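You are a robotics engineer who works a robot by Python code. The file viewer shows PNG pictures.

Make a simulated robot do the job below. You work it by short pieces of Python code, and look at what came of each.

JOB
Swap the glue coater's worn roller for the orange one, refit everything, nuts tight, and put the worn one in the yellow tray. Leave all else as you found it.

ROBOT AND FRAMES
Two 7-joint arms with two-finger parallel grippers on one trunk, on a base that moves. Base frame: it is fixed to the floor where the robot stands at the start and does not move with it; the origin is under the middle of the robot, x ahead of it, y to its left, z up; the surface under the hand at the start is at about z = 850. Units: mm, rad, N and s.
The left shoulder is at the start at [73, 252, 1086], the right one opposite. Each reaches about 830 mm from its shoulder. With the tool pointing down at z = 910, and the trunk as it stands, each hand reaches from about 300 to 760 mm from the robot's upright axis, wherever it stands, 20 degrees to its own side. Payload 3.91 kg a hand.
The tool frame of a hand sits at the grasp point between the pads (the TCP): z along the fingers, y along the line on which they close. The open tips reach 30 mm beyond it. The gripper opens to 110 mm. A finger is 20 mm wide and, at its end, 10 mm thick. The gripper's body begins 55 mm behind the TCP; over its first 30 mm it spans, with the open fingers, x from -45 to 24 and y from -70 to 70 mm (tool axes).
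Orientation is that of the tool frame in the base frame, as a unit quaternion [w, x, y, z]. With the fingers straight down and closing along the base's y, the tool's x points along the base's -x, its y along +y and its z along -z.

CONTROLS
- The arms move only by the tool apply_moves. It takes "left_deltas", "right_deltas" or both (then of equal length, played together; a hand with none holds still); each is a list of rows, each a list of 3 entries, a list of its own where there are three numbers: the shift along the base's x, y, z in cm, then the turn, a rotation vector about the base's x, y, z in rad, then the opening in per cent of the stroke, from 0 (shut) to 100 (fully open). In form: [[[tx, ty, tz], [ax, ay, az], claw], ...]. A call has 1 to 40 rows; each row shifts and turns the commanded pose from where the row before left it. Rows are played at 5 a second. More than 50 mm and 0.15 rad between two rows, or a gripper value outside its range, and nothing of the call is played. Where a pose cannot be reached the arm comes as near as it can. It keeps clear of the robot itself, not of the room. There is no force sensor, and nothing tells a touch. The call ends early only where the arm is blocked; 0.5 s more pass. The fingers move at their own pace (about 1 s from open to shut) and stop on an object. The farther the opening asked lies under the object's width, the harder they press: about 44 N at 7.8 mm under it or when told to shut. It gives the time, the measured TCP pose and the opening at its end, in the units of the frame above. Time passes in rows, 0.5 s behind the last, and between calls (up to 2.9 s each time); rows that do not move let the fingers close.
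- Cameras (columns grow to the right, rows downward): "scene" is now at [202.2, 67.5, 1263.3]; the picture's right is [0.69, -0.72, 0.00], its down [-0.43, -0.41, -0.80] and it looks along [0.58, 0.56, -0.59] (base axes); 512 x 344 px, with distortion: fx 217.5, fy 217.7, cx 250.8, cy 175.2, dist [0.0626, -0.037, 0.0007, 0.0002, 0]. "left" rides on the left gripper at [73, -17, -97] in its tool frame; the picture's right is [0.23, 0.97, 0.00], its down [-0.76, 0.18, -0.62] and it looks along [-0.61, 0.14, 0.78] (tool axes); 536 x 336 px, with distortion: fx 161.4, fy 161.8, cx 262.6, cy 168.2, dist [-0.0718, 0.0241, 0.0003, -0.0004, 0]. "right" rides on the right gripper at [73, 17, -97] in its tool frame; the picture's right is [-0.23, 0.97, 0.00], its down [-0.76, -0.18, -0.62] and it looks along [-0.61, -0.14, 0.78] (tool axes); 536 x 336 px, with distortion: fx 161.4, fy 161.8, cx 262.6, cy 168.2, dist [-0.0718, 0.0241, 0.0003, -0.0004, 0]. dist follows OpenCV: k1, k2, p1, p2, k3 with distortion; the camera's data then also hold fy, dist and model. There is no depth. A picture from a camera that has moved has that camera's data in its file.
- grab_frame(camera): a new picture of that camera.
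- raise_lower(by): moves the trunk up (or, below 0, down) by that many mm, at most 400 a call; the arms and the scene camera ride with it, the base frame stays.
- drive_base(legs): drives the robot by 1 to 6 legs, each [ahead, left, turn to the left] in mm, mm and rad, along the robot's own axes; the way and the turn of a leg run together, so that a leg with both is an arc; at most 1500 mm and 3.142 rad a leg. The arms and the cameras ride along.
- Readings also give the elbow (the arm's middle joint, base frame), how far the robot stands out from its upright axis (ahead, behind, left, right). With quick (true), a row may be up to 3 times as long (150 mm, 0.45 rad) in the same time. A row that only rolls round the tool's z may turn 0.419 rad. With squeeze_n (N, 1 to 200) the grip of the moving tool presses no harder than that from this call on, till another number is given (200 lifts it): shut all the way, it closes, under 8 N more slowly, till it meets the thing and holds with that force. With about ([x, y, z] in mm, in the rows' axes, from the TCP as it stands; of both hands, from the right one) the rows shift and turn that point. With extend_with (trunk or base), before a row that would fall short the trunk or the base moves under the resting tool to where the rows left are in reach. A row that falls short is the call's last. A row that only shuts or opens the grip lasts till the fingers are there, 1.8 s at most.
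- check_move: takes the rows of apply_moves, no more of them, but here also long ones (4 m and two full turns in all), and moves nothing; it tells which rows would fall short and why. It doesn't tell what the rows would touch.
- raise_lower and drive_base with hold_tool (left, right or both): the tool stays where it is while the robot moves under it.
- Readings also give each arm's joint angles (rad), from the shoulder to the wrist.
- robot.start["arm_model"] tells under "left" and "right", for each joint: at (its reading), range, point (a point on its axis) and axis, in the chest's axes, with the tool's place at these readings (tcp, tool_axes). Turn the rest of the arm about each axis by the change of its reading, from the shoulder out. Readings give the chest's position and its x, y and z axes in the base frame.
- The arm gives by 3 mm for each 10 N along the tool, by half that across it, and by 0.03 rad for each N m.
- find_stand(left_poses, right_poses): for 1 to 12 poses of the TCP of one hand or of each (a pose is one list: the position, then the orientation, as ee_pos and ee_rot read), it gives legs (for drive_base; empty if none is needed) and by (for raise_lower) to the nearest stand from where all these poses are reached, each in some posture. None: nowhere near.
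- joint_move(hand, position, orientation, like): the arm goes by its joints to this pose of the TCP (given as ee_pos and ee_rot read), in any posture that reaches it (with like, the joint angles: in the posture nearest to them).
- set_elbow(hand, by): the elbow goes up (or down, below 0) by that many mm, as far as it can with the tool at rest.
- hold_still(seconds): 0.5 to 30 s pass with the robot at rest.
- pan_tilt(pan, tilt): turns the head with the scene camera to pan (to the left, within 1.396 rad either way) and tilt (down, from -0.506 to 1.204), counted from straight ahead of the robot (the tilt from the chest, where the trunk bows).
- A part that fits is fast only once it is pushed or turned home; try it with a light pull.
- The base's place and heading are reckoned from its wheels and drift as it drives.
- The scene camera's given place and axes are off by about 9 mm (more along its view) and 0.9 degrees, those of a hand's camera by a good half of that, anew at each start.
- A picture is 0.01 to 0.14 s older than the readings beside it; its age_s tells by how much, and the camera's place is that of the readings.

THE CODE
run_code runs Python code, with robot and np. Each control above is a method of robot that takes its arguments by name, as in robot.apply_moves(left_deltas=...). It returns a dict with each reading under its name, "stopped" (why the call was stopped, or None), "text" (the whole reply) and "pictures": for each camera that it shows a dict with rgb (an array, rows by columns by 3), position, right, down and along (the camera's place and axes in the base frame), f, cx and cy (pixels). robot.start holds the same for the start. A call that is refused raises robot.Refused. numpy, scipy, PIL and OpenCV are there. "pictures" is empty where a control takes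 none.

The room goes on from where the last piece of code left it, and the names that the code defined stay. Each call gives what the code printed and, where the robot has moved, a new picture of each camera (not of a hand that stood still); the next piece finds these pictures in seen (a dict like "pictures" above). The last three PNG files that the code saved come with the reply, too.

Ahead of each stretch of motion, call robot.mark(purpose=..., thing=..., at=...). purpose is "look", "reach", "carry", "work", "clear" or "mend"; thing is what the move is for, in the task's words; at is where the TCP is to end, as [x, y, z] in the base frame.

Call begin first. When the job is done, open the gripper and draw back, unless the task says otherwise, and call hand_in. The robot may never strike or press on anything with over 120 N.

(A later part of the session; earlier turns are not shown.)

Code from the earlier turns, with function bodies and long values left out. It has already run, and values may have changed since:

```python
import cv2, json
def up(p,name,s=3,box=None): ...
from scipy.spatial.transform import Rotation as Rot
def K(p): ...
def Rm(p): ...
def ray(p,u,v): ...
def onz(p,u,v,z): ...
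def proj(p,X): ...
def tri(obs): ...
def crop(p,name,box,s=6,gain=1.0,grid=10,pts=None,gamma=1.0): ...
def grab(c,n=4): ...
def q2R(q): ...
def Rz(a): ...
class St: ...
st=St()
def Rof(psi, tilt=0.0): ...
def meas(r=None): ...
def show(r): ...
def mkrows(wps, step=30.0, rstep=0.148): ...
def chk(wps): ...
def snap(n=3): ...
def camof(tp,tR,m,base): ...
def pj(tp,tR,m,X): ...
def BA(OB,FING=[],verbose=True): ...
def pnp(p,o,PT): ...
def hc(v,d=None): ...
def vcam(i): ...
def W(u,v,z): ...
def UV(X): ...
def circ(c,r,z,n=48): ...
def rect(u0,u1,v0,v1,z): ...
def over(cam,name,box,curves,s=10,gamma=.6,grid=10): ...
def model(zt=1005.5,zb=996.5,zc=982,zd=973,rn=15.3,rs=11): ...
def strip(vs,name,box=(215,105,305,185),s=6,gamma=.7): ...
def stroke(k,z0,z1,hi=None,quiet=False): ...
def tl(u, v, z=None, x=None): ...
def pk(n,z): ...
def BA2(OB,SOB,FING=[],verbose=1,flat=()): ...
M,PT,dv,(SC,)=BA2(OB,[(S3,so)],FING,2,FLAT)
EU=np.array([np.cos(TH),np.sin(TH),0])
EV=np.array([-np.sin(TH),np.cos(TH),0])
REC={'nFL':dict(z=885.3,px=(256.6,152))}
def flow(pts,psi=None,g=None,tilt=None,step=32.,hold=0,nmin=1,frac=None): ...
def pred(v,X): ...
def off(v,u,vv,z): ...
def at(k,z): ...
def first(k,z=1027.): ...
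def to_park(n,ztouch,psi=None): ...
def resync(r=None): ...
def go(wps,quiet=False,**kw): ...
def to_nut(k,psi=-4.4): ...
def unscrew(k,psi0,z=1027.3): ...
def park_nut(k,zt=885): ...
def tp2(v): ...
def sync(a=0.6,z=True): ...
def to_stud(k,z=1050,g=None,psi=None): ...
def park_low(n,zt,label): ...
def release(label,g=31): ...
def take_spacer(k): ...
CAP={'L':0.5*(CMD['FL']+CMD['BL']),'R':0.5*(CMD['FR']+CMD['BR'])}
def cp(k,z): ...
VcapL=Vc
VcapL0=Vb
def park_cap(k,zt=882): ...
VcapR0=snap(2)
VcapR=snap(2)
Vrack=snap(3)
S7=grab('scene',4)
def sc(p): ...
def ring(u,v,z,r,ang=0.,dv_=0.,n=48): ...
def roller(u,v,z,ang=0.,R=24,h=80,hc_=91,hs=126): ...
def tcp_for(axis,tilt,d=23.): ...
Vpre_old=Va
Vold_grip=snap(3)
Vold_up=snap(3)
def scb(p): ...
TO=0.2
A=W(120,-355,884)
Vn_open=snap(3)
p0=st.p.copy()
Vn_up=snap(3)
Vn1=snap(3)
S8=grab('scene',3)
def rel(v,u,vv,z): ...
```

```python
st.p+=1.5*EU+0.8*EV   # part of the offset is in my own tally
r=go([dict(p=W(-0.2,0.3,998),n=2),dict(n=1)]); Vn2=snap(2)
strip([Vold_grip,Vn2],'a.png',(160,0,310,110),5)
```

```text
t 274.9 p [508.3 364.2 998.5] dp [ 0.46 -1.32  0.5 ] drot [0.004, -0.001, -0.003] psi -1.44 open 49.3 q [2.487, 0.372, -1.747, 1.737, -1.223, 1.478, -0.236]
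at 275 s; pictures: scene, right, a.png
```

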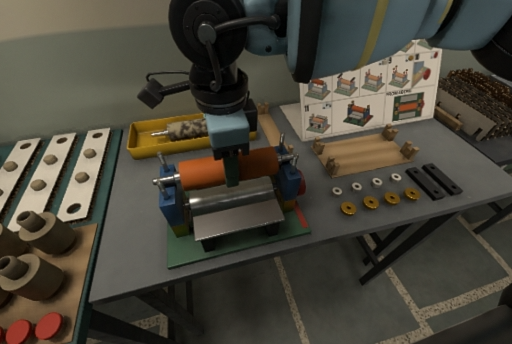

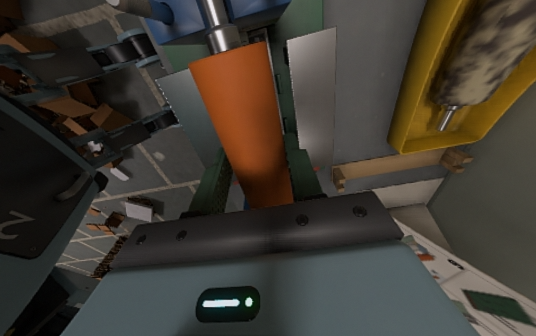

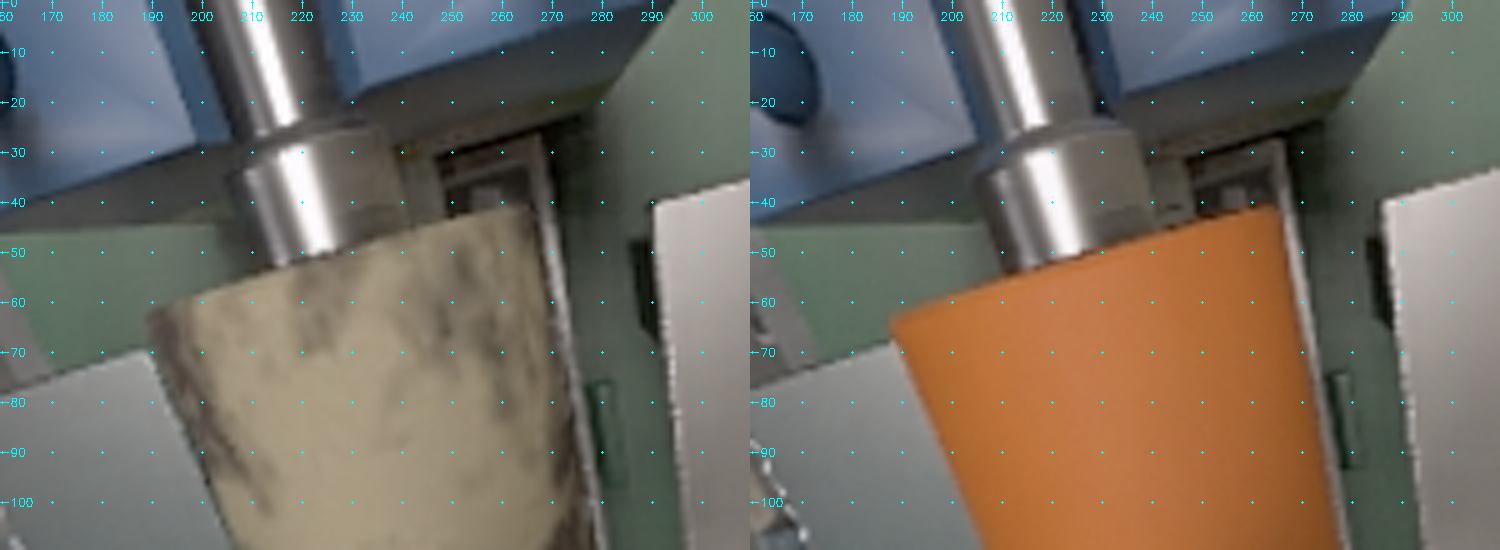

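```python
print(rel(Vn2,204.7,28.2,969.5),rel(Vn2,234,18.8,969.5),rel(Vn2,286.5,39.7,919))
dv_=np.mean([rel(Vn2,204.7,28.2,969.5)[1]-89.44,rel(Vn2,234,18.8,969.5)[1]-88.96,rel(Vn2,286.5,39.7,919)[1]-72.71]); print(dv_)
vv=0.3+dv_-0.5
r=go([dict(p=W(0,vv,995),n=1),dict(p=W(0,vv,986),n=3),dict(n=1)]); Vn3=snap(2)
r=go([dict(p=W(0,vv,980),n=2),dict(n=1)]); Vn4=snap(2); S8=grab('scene',3)
strip([Vold_grip,Vn4],'a.png',(160,0,310,110),5)
strip([S7,S8],'b.png',(145,125,310,215),5)
```

```text
[-9.28 90.75] [ 9.32 90.61] [44.13 73.12]
1.1240708945569036
t 276.1 p [507.1 365.9 985.3] dp [-0.86 -0.26 -0.7 ] drot [0.007, -0.001, -0.0] psi -1.44 open 49.3 q [2.47, 0.37, -1.758, 1.751, -1.244, 1.461, -0.225] 
t 276.7 p [507.4 365.9 983.3] dp [-0.56 -0.26  3.3 ] drot [0.006, -0.002, -0.003] psi -1.44 open 49.3 q [2.463, 0.37, -1.761, 1.756, -1.253, 1.456, -0.22]
at 277 s; pictures: scene, right, a.png, b.png
```

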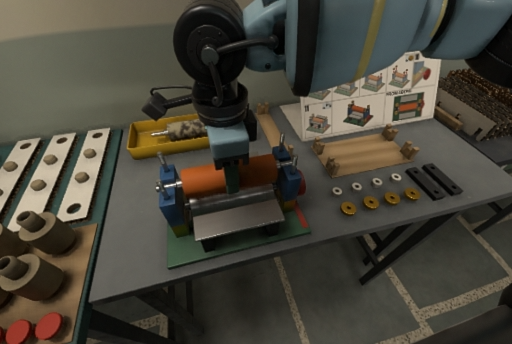

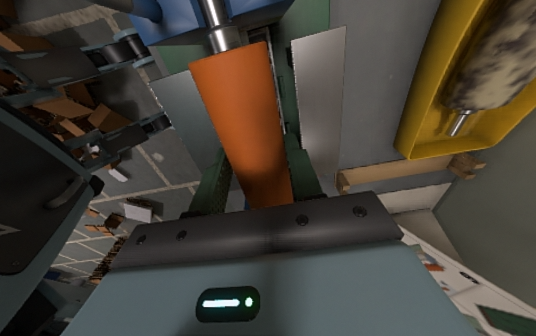

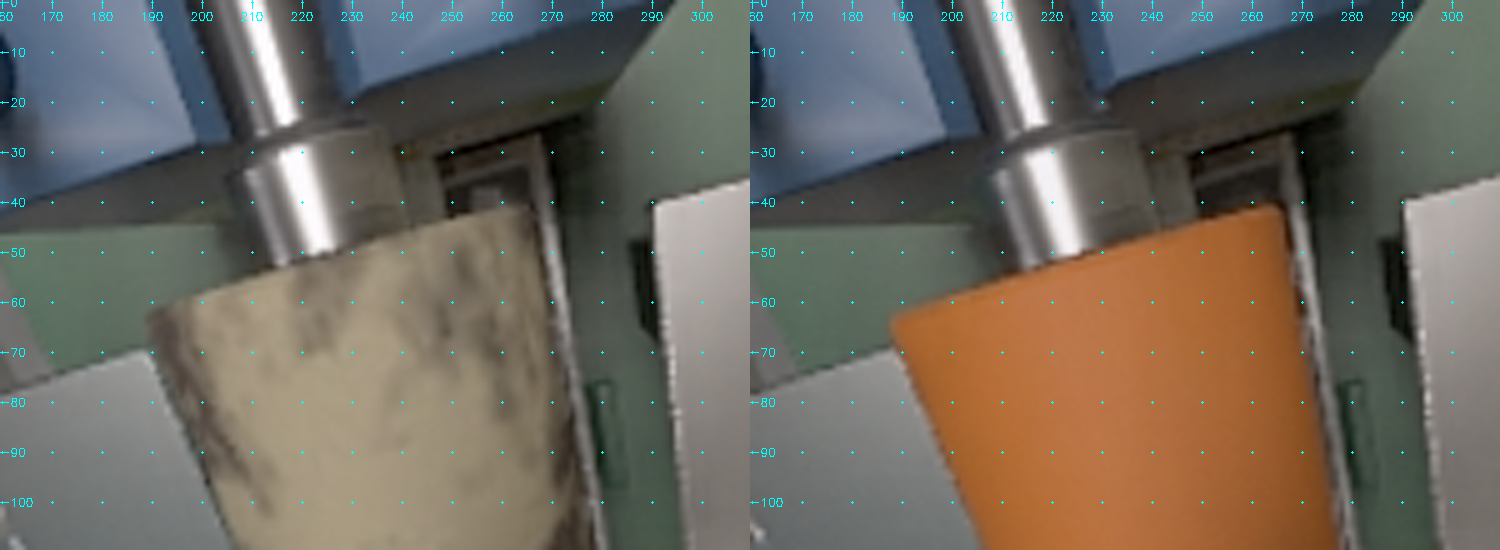

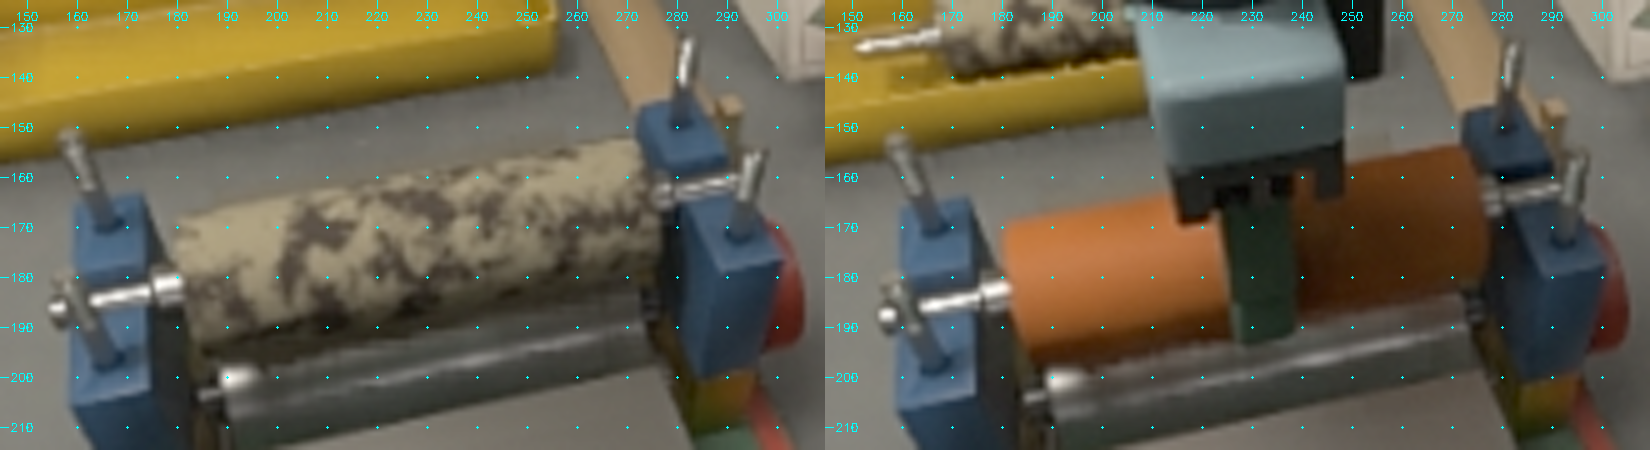

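```python
robot.mark(purpose='clear',thing='orange roller',at=list(W(0,0,1060)))
r=go([dict(p=st.p+[0,0,2.5],n=1),dict(g=60,n=1),dict(p=W(0,0,1030),n=3)]); Vn5=snap(2)
robot.mark(purpose='reach',thing='right cap',at=list(pk('cR',882)))
b=UV(pk('cR',0))
r=go(flow([W(-2,-40,1062),W(-10,-150,1066),W(-30,-300,1030),W(b[0],b[1]+15,945),pk('cR',912)],g=92,step=34)+[dict(p=pk('cR',892),n=2),dict(p=pk('cR',882.5),n=2),dict(n=1)]); Va=snap(2)
strip([Vpre_old,Vn5],'a.png',(160,0,330,215),4)
strip([Vrack,Va],'b.png',(195,100,325,185),6)
```

```text
t 278.4 p [ 507.2  365.6 1030. ] dp [-0.88  0.36  0.  ] drot [0.003, -0.003, -0.0] psi -1.44 open 66.3 q [2.552, 0.365, -1.724, 1.703, -1.161, 1.525, -0.257] 
t 282.6 p [519.3 -70.5 883.1] dp [ 0.18 -1.55  0.6 ] drot [0.002, -0.001, -0.005] psi -1.44 open 101.5 q [2.323, 1.482, -1.852, 1.89, -1.569, 1.504, -1.145]
at 283 s; pictures: scene, right, a.png, b.png
```

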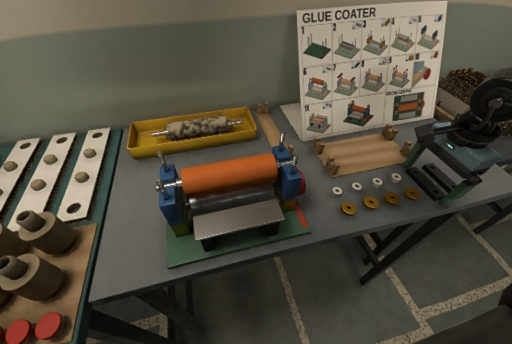

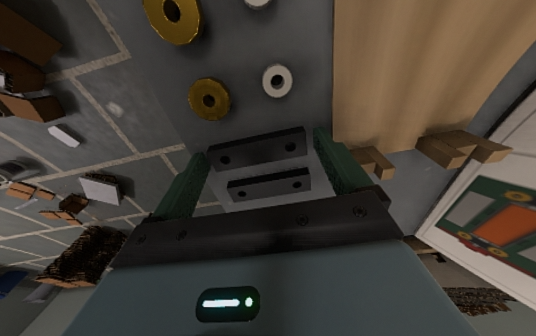

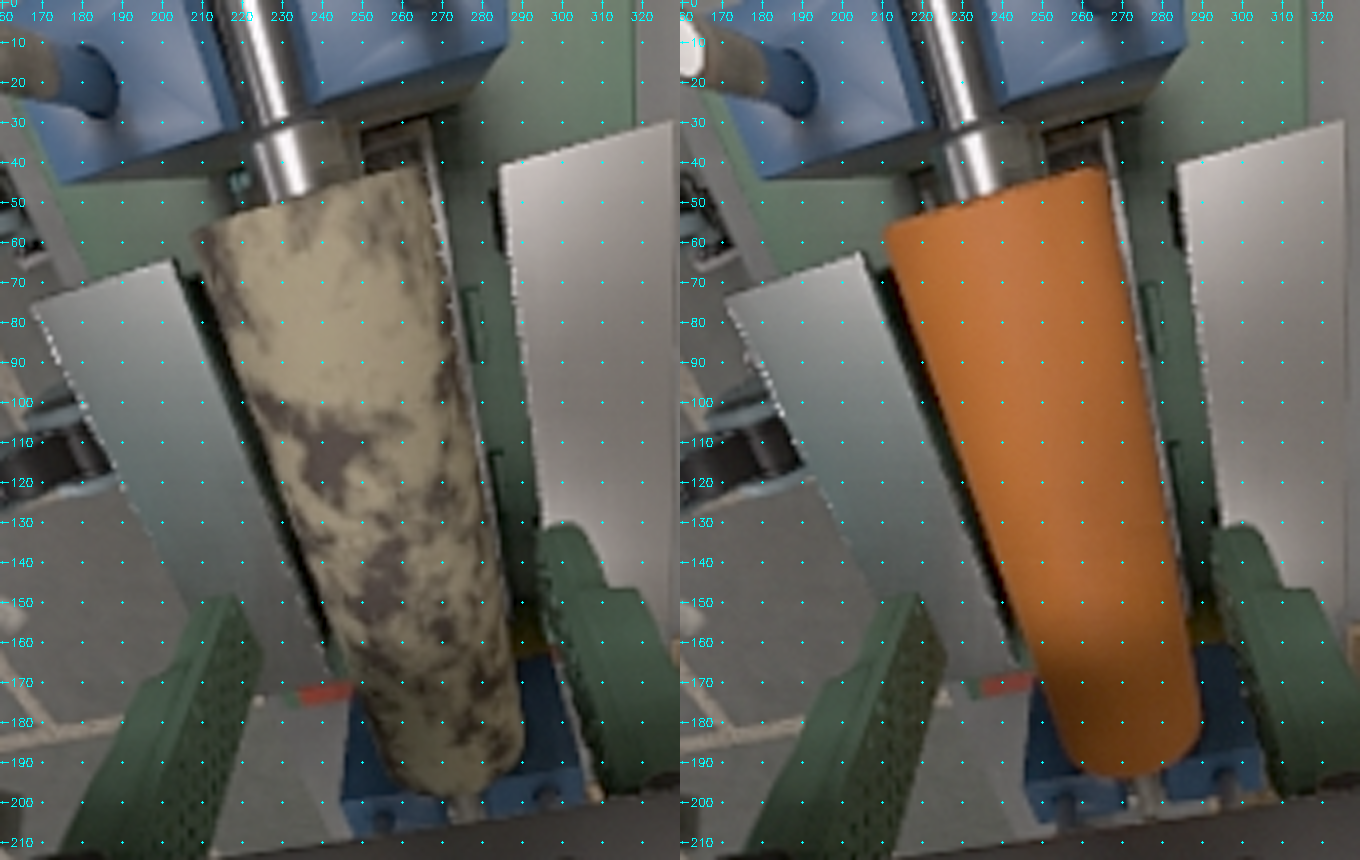

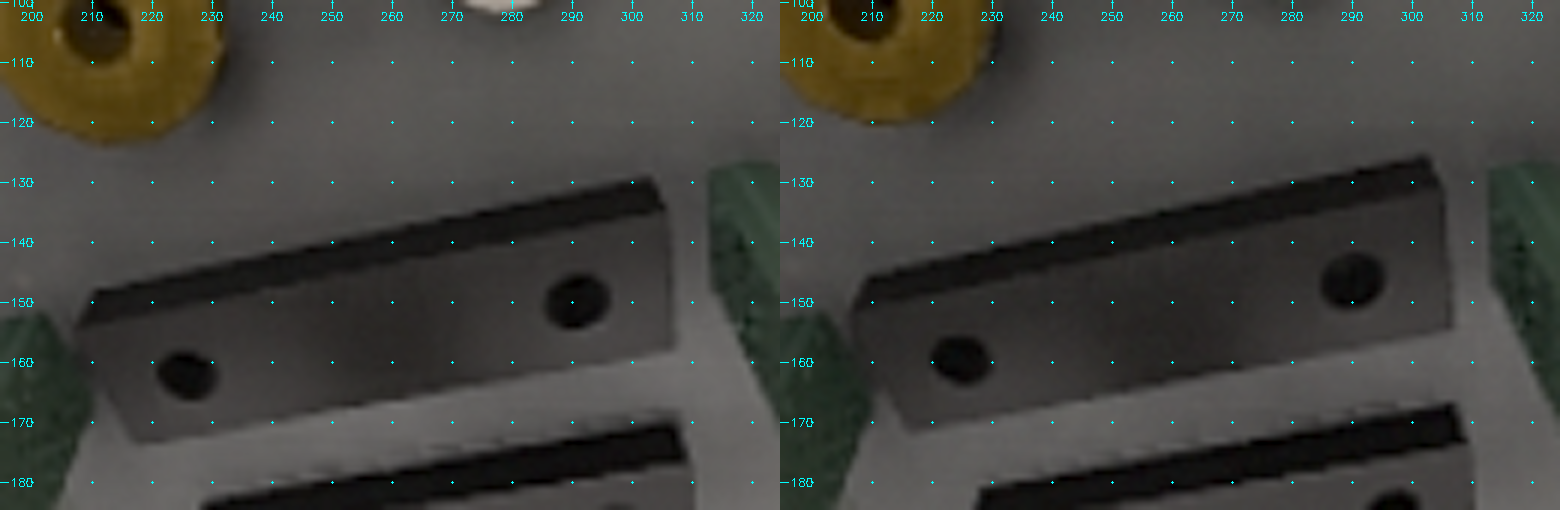

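```python
st.p+=np.array([0,-0.8,0.2]); st.R=Rot.from_rotvec([0.002,0,-0.003]).as_matrix()@st.R
r=go([dict(p=pk('cR',882.3)+0.8*EV,n=1),dict(g=64,n=1)])
robot.mark(purpose='carry',thing='right cap',at=list(cp('R',1002)))
def cap_to(k):
    p0=UV(st.p); vk=UV(cp(k,0))[1]
    pts=[W(p0[0],p0[1],940),W(-28,-310,1035),W(-8,-170,1066)]
    if vk>0: pts+=[W(0,40,1068)]
    pts+=[W(0,vk-10,1060)]
    go(flow(pts,step=34)+[dict(p=cp(k,1052),n=2),dict(n=1)]); return snap(3)
Va=cap_to('R')
strip([VcapR,Va],'a.png',(200,100,320,180),7)
```

```text
t 283.3 p [518.8 -67.8 881.9] dp [-0.22  0.36 -0.4 ] drot [0.003, 0.0, 0.005] psi -1.44 open 87.2 q [2.321, 1.48, -1.85, 1.897, -1.571, 1.503, -1.145] 
t 286.8 p [ 519.3  263.3 1052.2] dp [-2.24  1.63  0.2 ] drot [0.001, 0.002, 0.005] psi -1.44 open 87.2 q [2.578, 0.646, -1.714, 1.831, -1.168, 1.616, -0.393]
at 287 s; pictures: scene, right, a.png
```

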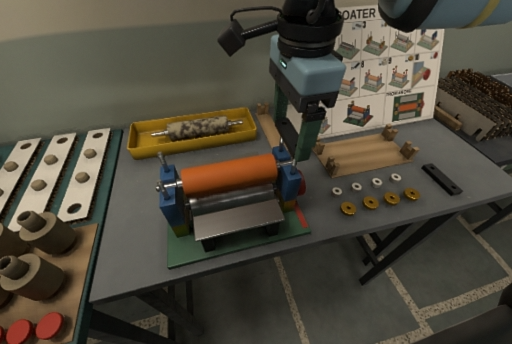

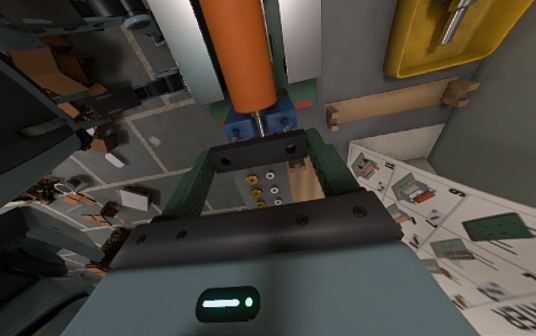

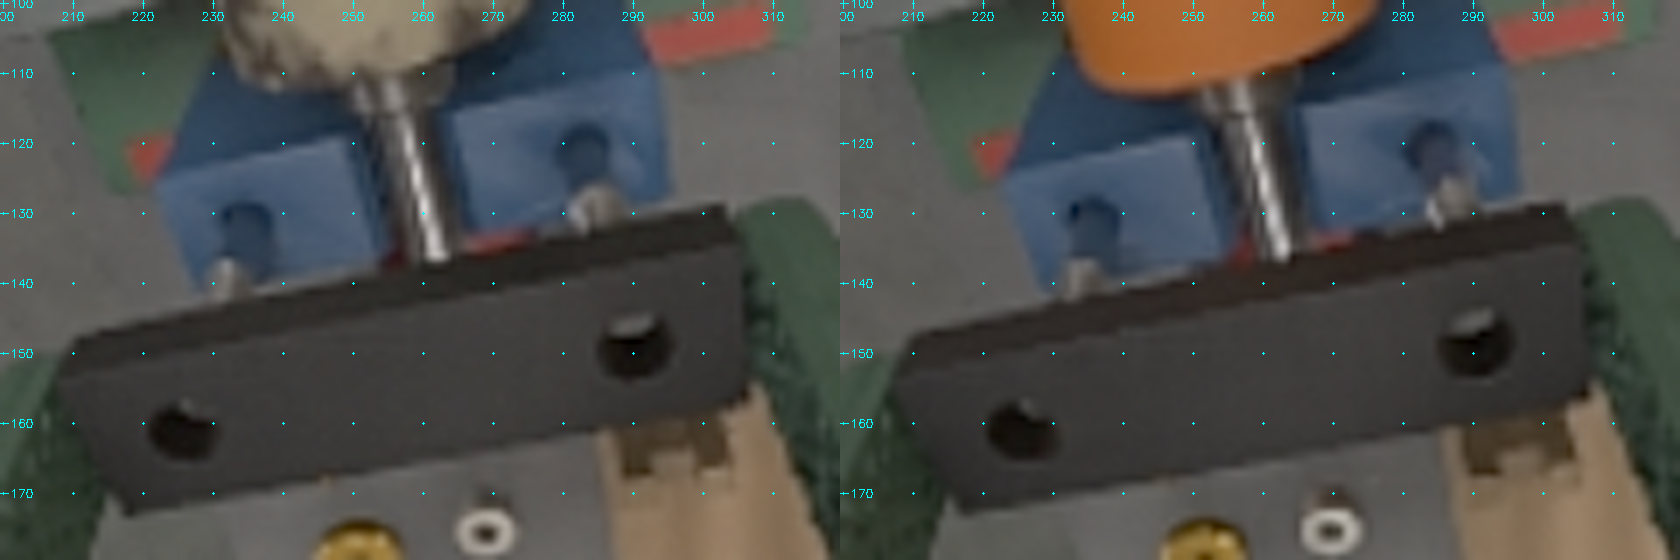

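```python
def reloc(ref,cur,box,z,dz=None,show=False):
    """how far (world xy) the hand in `cur` stands from where it stood in `ref`, from a patch of fixed things at height z"""
    cr,cc=hc(ref),hc(cur); x0,y0,x1,y1=box
    uu,vv=np.meshgrid(np.arange(x0,x1,.5),np.arange(y0,y1,.5))
    xy=cv2.undistortPoints(np.c_[uu.ravel(),vv.ravel()].astype(np.float64)[:,None],K(cr),np.array(cr['dist'],float))[:,0]
    d=np.c_[xy,np.ones(len(xy))]@Rm(cr).T; X=cr['position']+d*((z-cr['position'][2])/d[:,2])[:,None]
    def feat(im):
        g=np.log(cv2.GaussianBlur(im.astype(np.float32),(0,0),.6)+12); return g-cv2.GaussianBlur(g,(0,0),3)
    fa,fb=feat(ref['rgb']),feat(cur['rgb'])
    A=cv2.remap(fa,uu.astype(np.float32),vv.astype(np.float32),cv2.INTER_LINEAR).ravel(); A=A-A.mean()
    def score(s):
        uv=pj(cur['tp']+np.r_[s,0],cur['tR'],M,X).astype(np.float32)
        B=cv2.remap(fb,uv[:,0].reshape(uu.shape),uv[:,1].reshape(uu.shape),cv2.INTER_LINEAR).ravel(); B=B-B.mean()
        return A@B/np.linalg.norm(A)/np.linalg.norm(B)
    best=max(((score(np.array([a,b])),a,b) for a in np.arange(-4,4.1,1) for b in np.arange(-4,4.1,1)))
    best=max(((score(np.array([a,b])),a,b) for a in best[1]+np.arange(-.8,.9,.2) for b in best[2]+np.arange(-.8,.9,.2)))
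    return cur['tp'][:2]+np.array(best[1:])-ref['tp'][:2],best[0]
print(reloc(VcapR,Va,(222,116,252,128),969.5),reloc(VcapR,Va,(263,106,297,122),969.5))
r=go([dict(p=cp('R',1044)+1.0*EU,n=2),dict(n=1)]); Vb=snap(3)
print(reloc(VcapR,Vb,(222,116,252,128),969.5),reloc(VcapR,Vb,(263,106,297,122),969.5))
strip([VcapR,Vb],'a.png',(200,100,320,180),7)
```

```text
(array([-1.3,  0. ]), np.float32(0.9711183)) (array([-1.7,  0.2]), np.float32(0.90711254))
t 287.4 p [ 521.4  262.1 1043. ] dp [-1.13  0.3  -1.  ] drot [0.003, 0.003, 0.005] psi -1.44 open 87.2 q [2.562, 0.648, -1.719, 1.838, -1.183, 1.602, -0.391] 
(array([-0.2, -0.2]), np.float32(0.95573354)) (array([-0.4,  0. ]), np.float32(0.8900426))
at 287 s; pictures: scene, right, a.png
```

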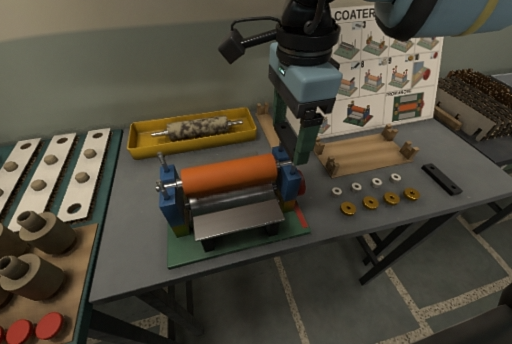

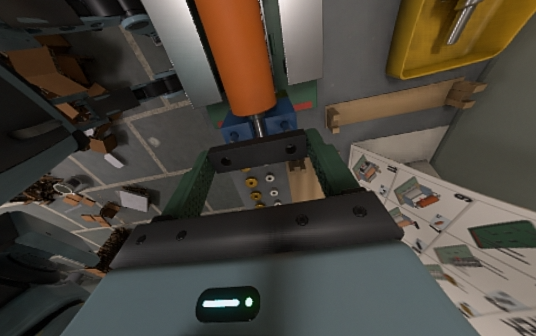

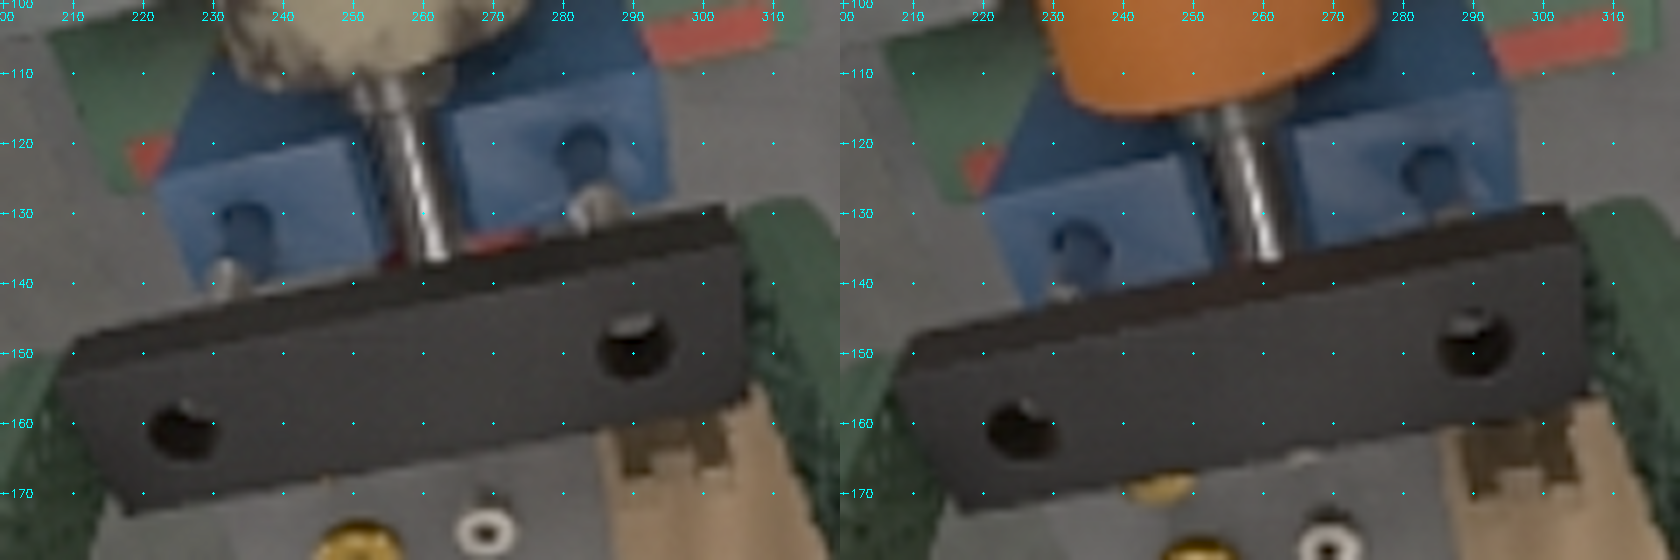

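```python
def down(z,n): return go([dict(p=np.r_[st.p[:2],z],n=n)])
r=down(1034,3)
assert r['right_ee_pos'][2]-st.p[2]<2.6
r=go([dict(p=np.r_[st.p[:2],1008],n=4),dict(p=np.r_[st.p[:2],1000],n=3),dict(n=1)]); Vb=snap(2)
strip([VcapR0,Vb],'a.png',(200,100,320,185),7)
```

```text
t 288.3 p [ 521.5  262.3 1034. ] dp [-1.03  0.5   0.  ] drot [0.003, 0.0, 0.005] psi -1.44 open 87.2 q [2.548, 0.651, -1.726, 1.848, -1.199, 1.588, -0.386] 
t 290.0 p [ 522.5  263.  1000.6] dp [-0.03  1.2   0.6 ] drot [0.001, 0.002, 0.005] psi -1.44 open 87.2 q [2.492, 0.661, -1.751, 1.883, -1.26, 1.538, -0.368]
at 290 s; pictures: scene, right, a.png
```

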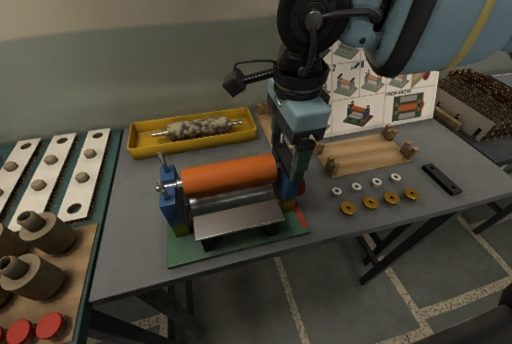

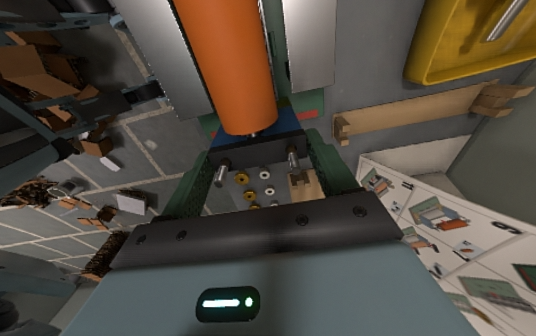

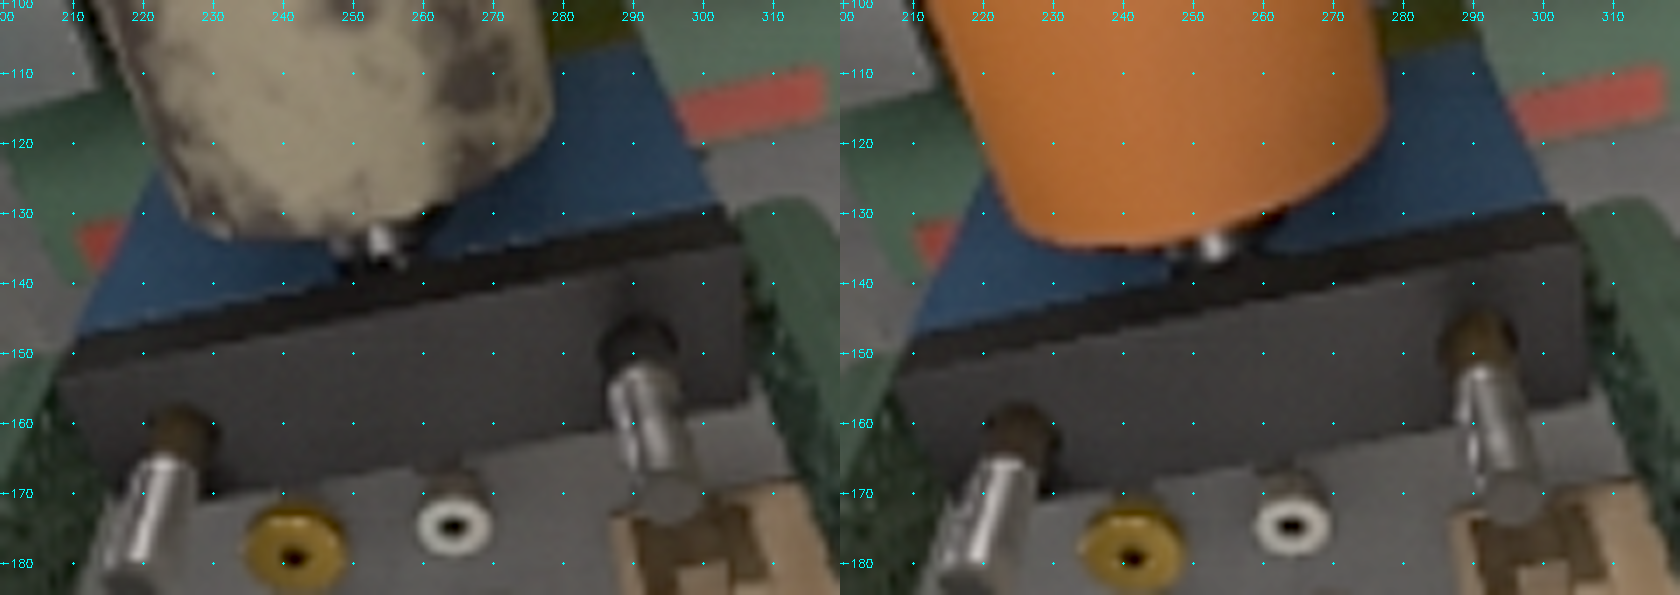

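```python
r=down(998,1)
robot.mark(purpose='clear',thing='right cap',at=list(cp('R',1050)))
r=go([dict(p=np.r_[st.p[:2],1000],n=1),dict(g=92,n=1)])
robot.mark(purpose='reach',thing='left cap',at=list(pk('cL',882)))
b=UV(pk('cL',0))
r=go([dict(p=np.r_[st.p[:2],1045],n=2)]+flow([W(-5,-140,1062),W(-30,-320,1030),W(b[0],b[1]+15,945),pk('cL',912)],step=34)[1:]+[dict(p=pk('cL',892),n=2),dict(p=pk('cL',882.7),n=2),dict(n=1)]); Va=snap(2)
strip([REC['cL']['v'],Va],'b.png',(195,100,325,185),6)
```

```text
t 290.5 p [ 522.1  263.1 1000.6] dp [-0.43  1.3   2.6 ] drot [0.001, 0.002, 0.005] psi -1.44 open 87.2 q [2.491, 0.661, -1.749, 1.885, -1.262, 1.538, -0.368] 
t 291.2 p [ 521.9  261.7 1000.1] dp [-0.63 -0.1   0.1 ] drot [0.001, 0.002, 0.005] psi -1.44 open 101.2 q [2.491, 0.661, -1.751, 1.887, -1.264, 1.536, -0.367] 
t 295.5 p [ 522.3 -116.9  883.6] dp [-3.01 -0.35  0.9 ] drot [0.001, 0.002, 0.005] psi -1.44 open 101.2 q [2.306, 1.525, -1.833, 1.785, -1.573, 1.51, -1.3]
at 296 s; pictures: scene, right, b.png
```

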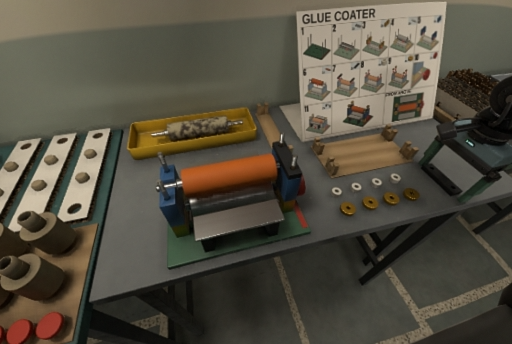

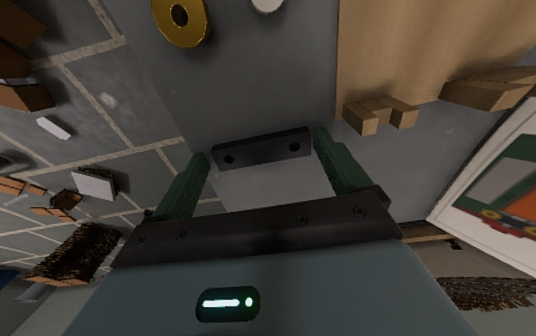

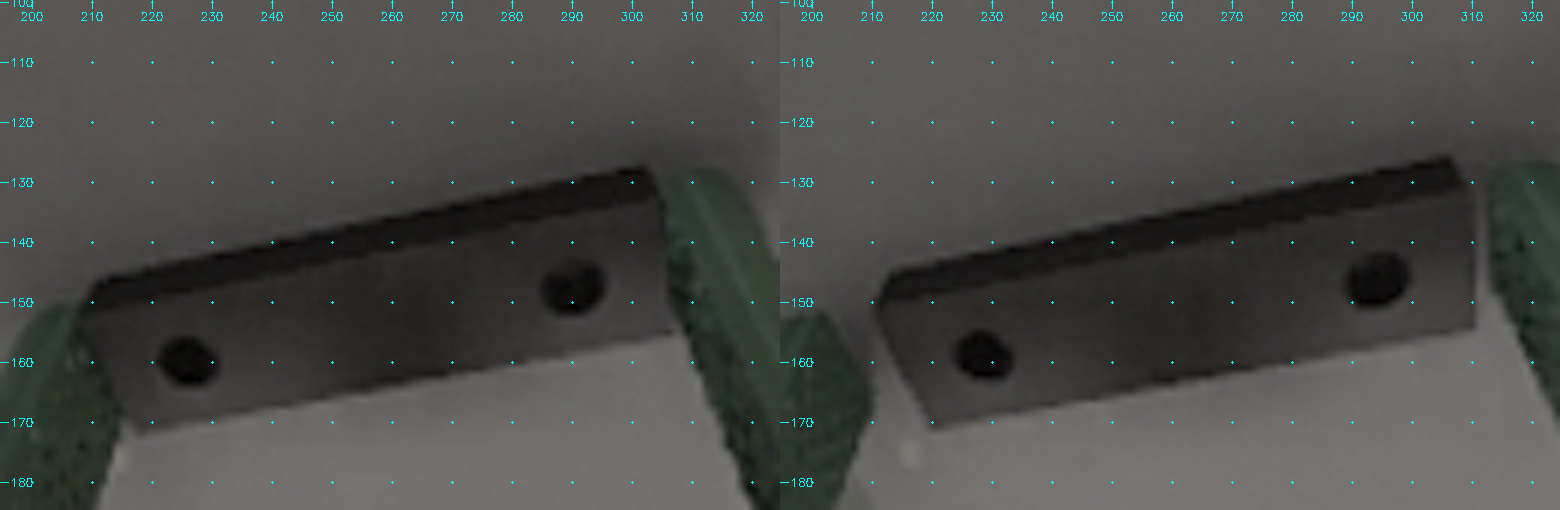

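```python
st.p+=np.array([-1.0,0.2,0.2]); st.R=Rz(0.003)@st.R
r=go([dict(p=pk('cL',882.7)+0.5*EU,n=1),dict(g=64,n=1)])
robot.mark(purpose='carry',thing='left cap',at=list(cp('L',1002)))
p0=UV(st.p); vk=UV(cp('L',0))[1]
r=go(flow([W(p0[0],p0[1],940),W(-28,-320,1035),W(-8,-170,1066),W(0,40,1068),W(0,vk-8,1060)],step=34)+[dict(p=cp('L',1050),n=2),dict(p=cp('L',1045),n=2),dict(n=1)]); Va=snap(3)
print(reloc(VcapL,Va,(222,114,252,128),969.5),reloc(VcapL,Va,(264,106,297,120),969.5))
strip([VcapL,Va],'a.png',(200,100,320,180),7)
```

```text
t 296.2 p [ 525.2 -115.8  882.6] dp [-0.6   0.69 -0.1 ] drot [0.001, 0.002, 0.005] psi -1.44 open 87.2 q [2.304, 1.518, -1.833, 1.777, -1.571, 1.508, -1.302] 
t 301.3 p [ 494.4  466.6 1046.5] dp [-0.25 -1.95  1.5 ] drot [0.002, -0.001, 0.005] psi -1.44 open 87.2 q [2.489, 0.065, -1.616, 1.414, -1.19, 1.609, -0.209] 
(array([ 1.7, -2.3]), np.float32(0.9844943)) (array([ 1.7, -2.5]), np.float32(0.9828482))
at 301 s; pictures: scene, right, a.png
```

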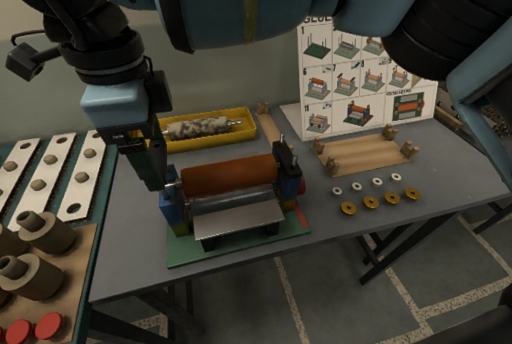

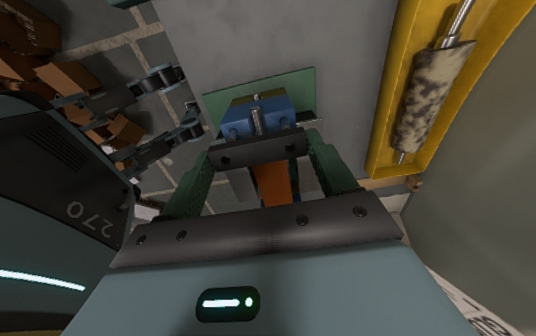

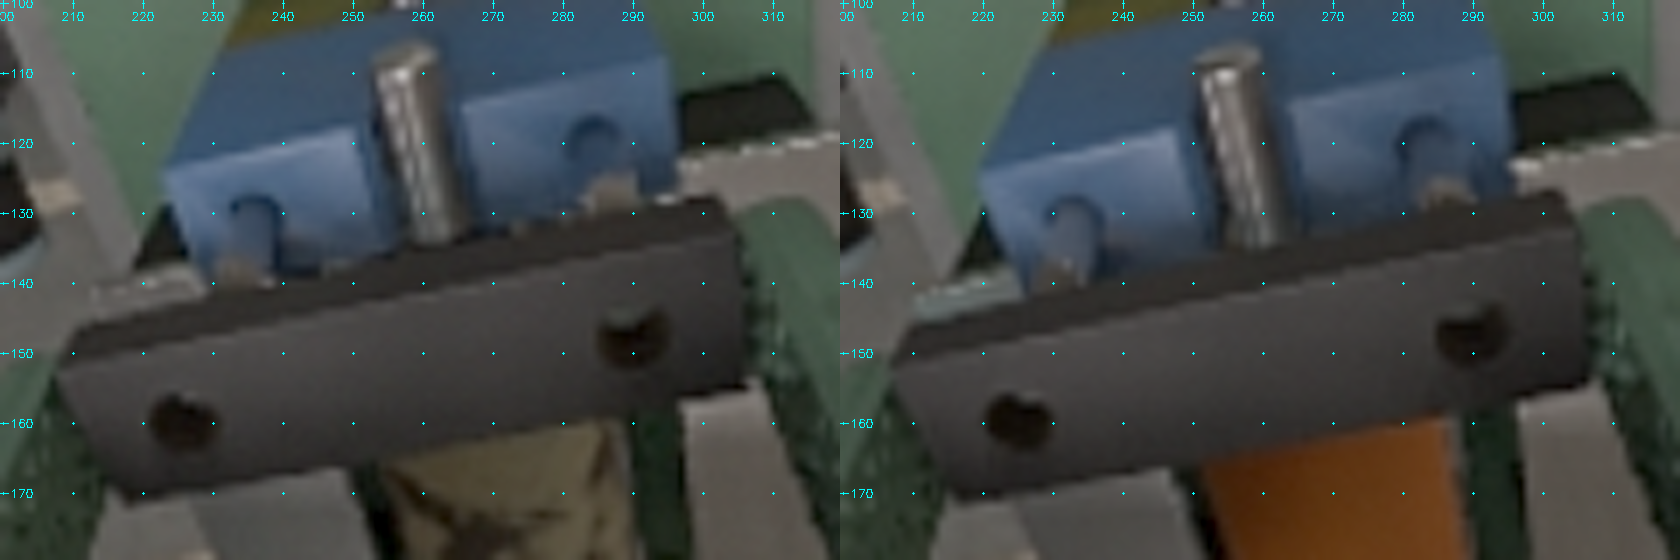

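```python
print('lifted vs seated',reloc(VcapL,VcapL0,(250,102,266,114),960))
print('now vs seated',reloc(VcapL0,Va,(246,120,264,134),960))
c=hc(Va); holes=np.array([onz(c,225.3,159.8,Va['tp'][2]-24),onz(c,290,147,Va['tp'][2]-24)]); print('holes',holes.mean(0),'studs',CAP['L'])
c=hc(VcapL0); holes=np.array([onz(c,226,160,VcapL0['tp'][2]-24),onz(c,290,147.5,VcapL0['tp'][2]-24)]); print('holes seated',holes.mean(0))
r=go([dict(p=st.p+np.array([-0.9,2.3,-2.5]),n=2),dict(n=1)]); Vb=snap(3)
print(reloc(VcapL,Vb,(222,114,252,128),969.5),reloc(VcapL,Vb,(264,106,297,120),969.5),reloc(VcapL0,Vb,(246,120,264,134),960))
```

```text
lifted vs seated (array([ 1.5, -0.4]), np.float32(0.84489423))
now vs seated (array([ 0.4, -1.5]), np.float32(0.85269684))
holes [ 494.16  465.45 1022.5 ] studs [494.65 468.55]
holes seated [494.51 468.65 978.6 ]
t 302.0 p [ 492.9  470.4 1043.8] dp [-0.85 -0.45  1.3 ] drot [0.001, 0.002, 0.005] psi -1.44 open 87.2 q [2.485, 0.058, -1.618, 1.412, -1.192, 1.606, -0.206] 
(array([0.6, 0.5]), np.float32(0.98333263)) (array([0.6, 0.3]), np.float32(0.94207895)) (array([-0.5,  1.5]), np.float32(0.8342575))
at 302 s; pictures: scene, right
```

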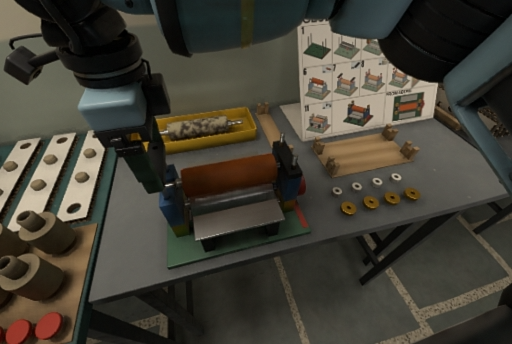

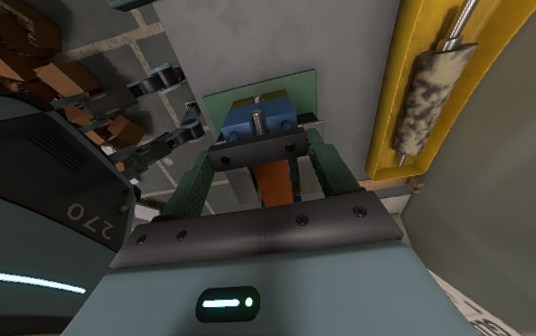

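```python
r=go([dict(p=np.r_[st.p[:2]+[0.1,-0.5],1033],n=3)])
assert r['right_ee_pos'][2]-st.p[2]<3
r=go([dict(p=np.r_[st.p[:2],1008],n=4),dict(p=np.r_[st.p[:2],998.5],n=3),dict(n=1)]); Vb=snap(2)
strip([VcapL0,Vb],'a.png',(200,100,320,185),7)
```

```text
t 302.9 p [ 492.9  470.2 1043.8] dp [-0.95 -0.15 10.8 ] drot [0.004, -0.001, 0.005] psi -1.44 open 87.2 q [2.482, 0.058, -1.616, 1.41, -1.196, 1.604, -0.208] 
Traceback (most recent call last):
  File "code70", line 3, in <module>
    assert r['right_ee_pos'][2]-st.p[2]<3
           ^^^^^^^^^^^^^^^^^^^^^^^^^^^^^^
AssertionError
at 303 s; pictures: scene
```

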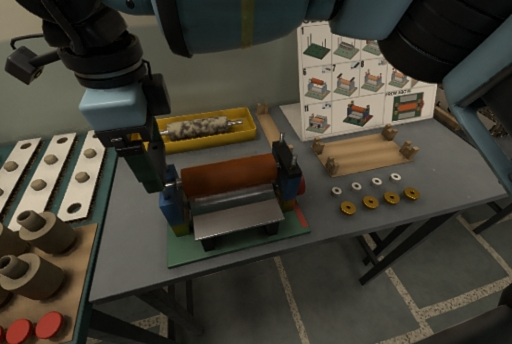

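```python
Vb2=snap(3); S8=grab('scene',3)
robot.mark(purpose='mend',thing='left cap',at=list(cp('L',1046)))
r=go([dict(p=np.r_[st.p[:2],1045],n=2),dict(n=1)]); Vb3=snap(4)
crop(Vb2,'a.png',(205,105,315,180),12,gamma=.5); crop(Vb3,'b.png',(205,105,315,180),12,gamma=.5); crop(VcapL0,'c.png',(205,115,315,190),12,gamma=.5)
```

```text
t 303.8 p [ 492.5  470.2 1043.9] dp [-1.35 -0.15 -1.1 ] drot [0.001, 0.002, 0.005] psi -1.44 open 87.2 q [2.485, 0.059, -1.613, 1.41, -1.192, 1.611, -0.208]
at 304 s; pictures: scene, a.png, b.png, c.png
```

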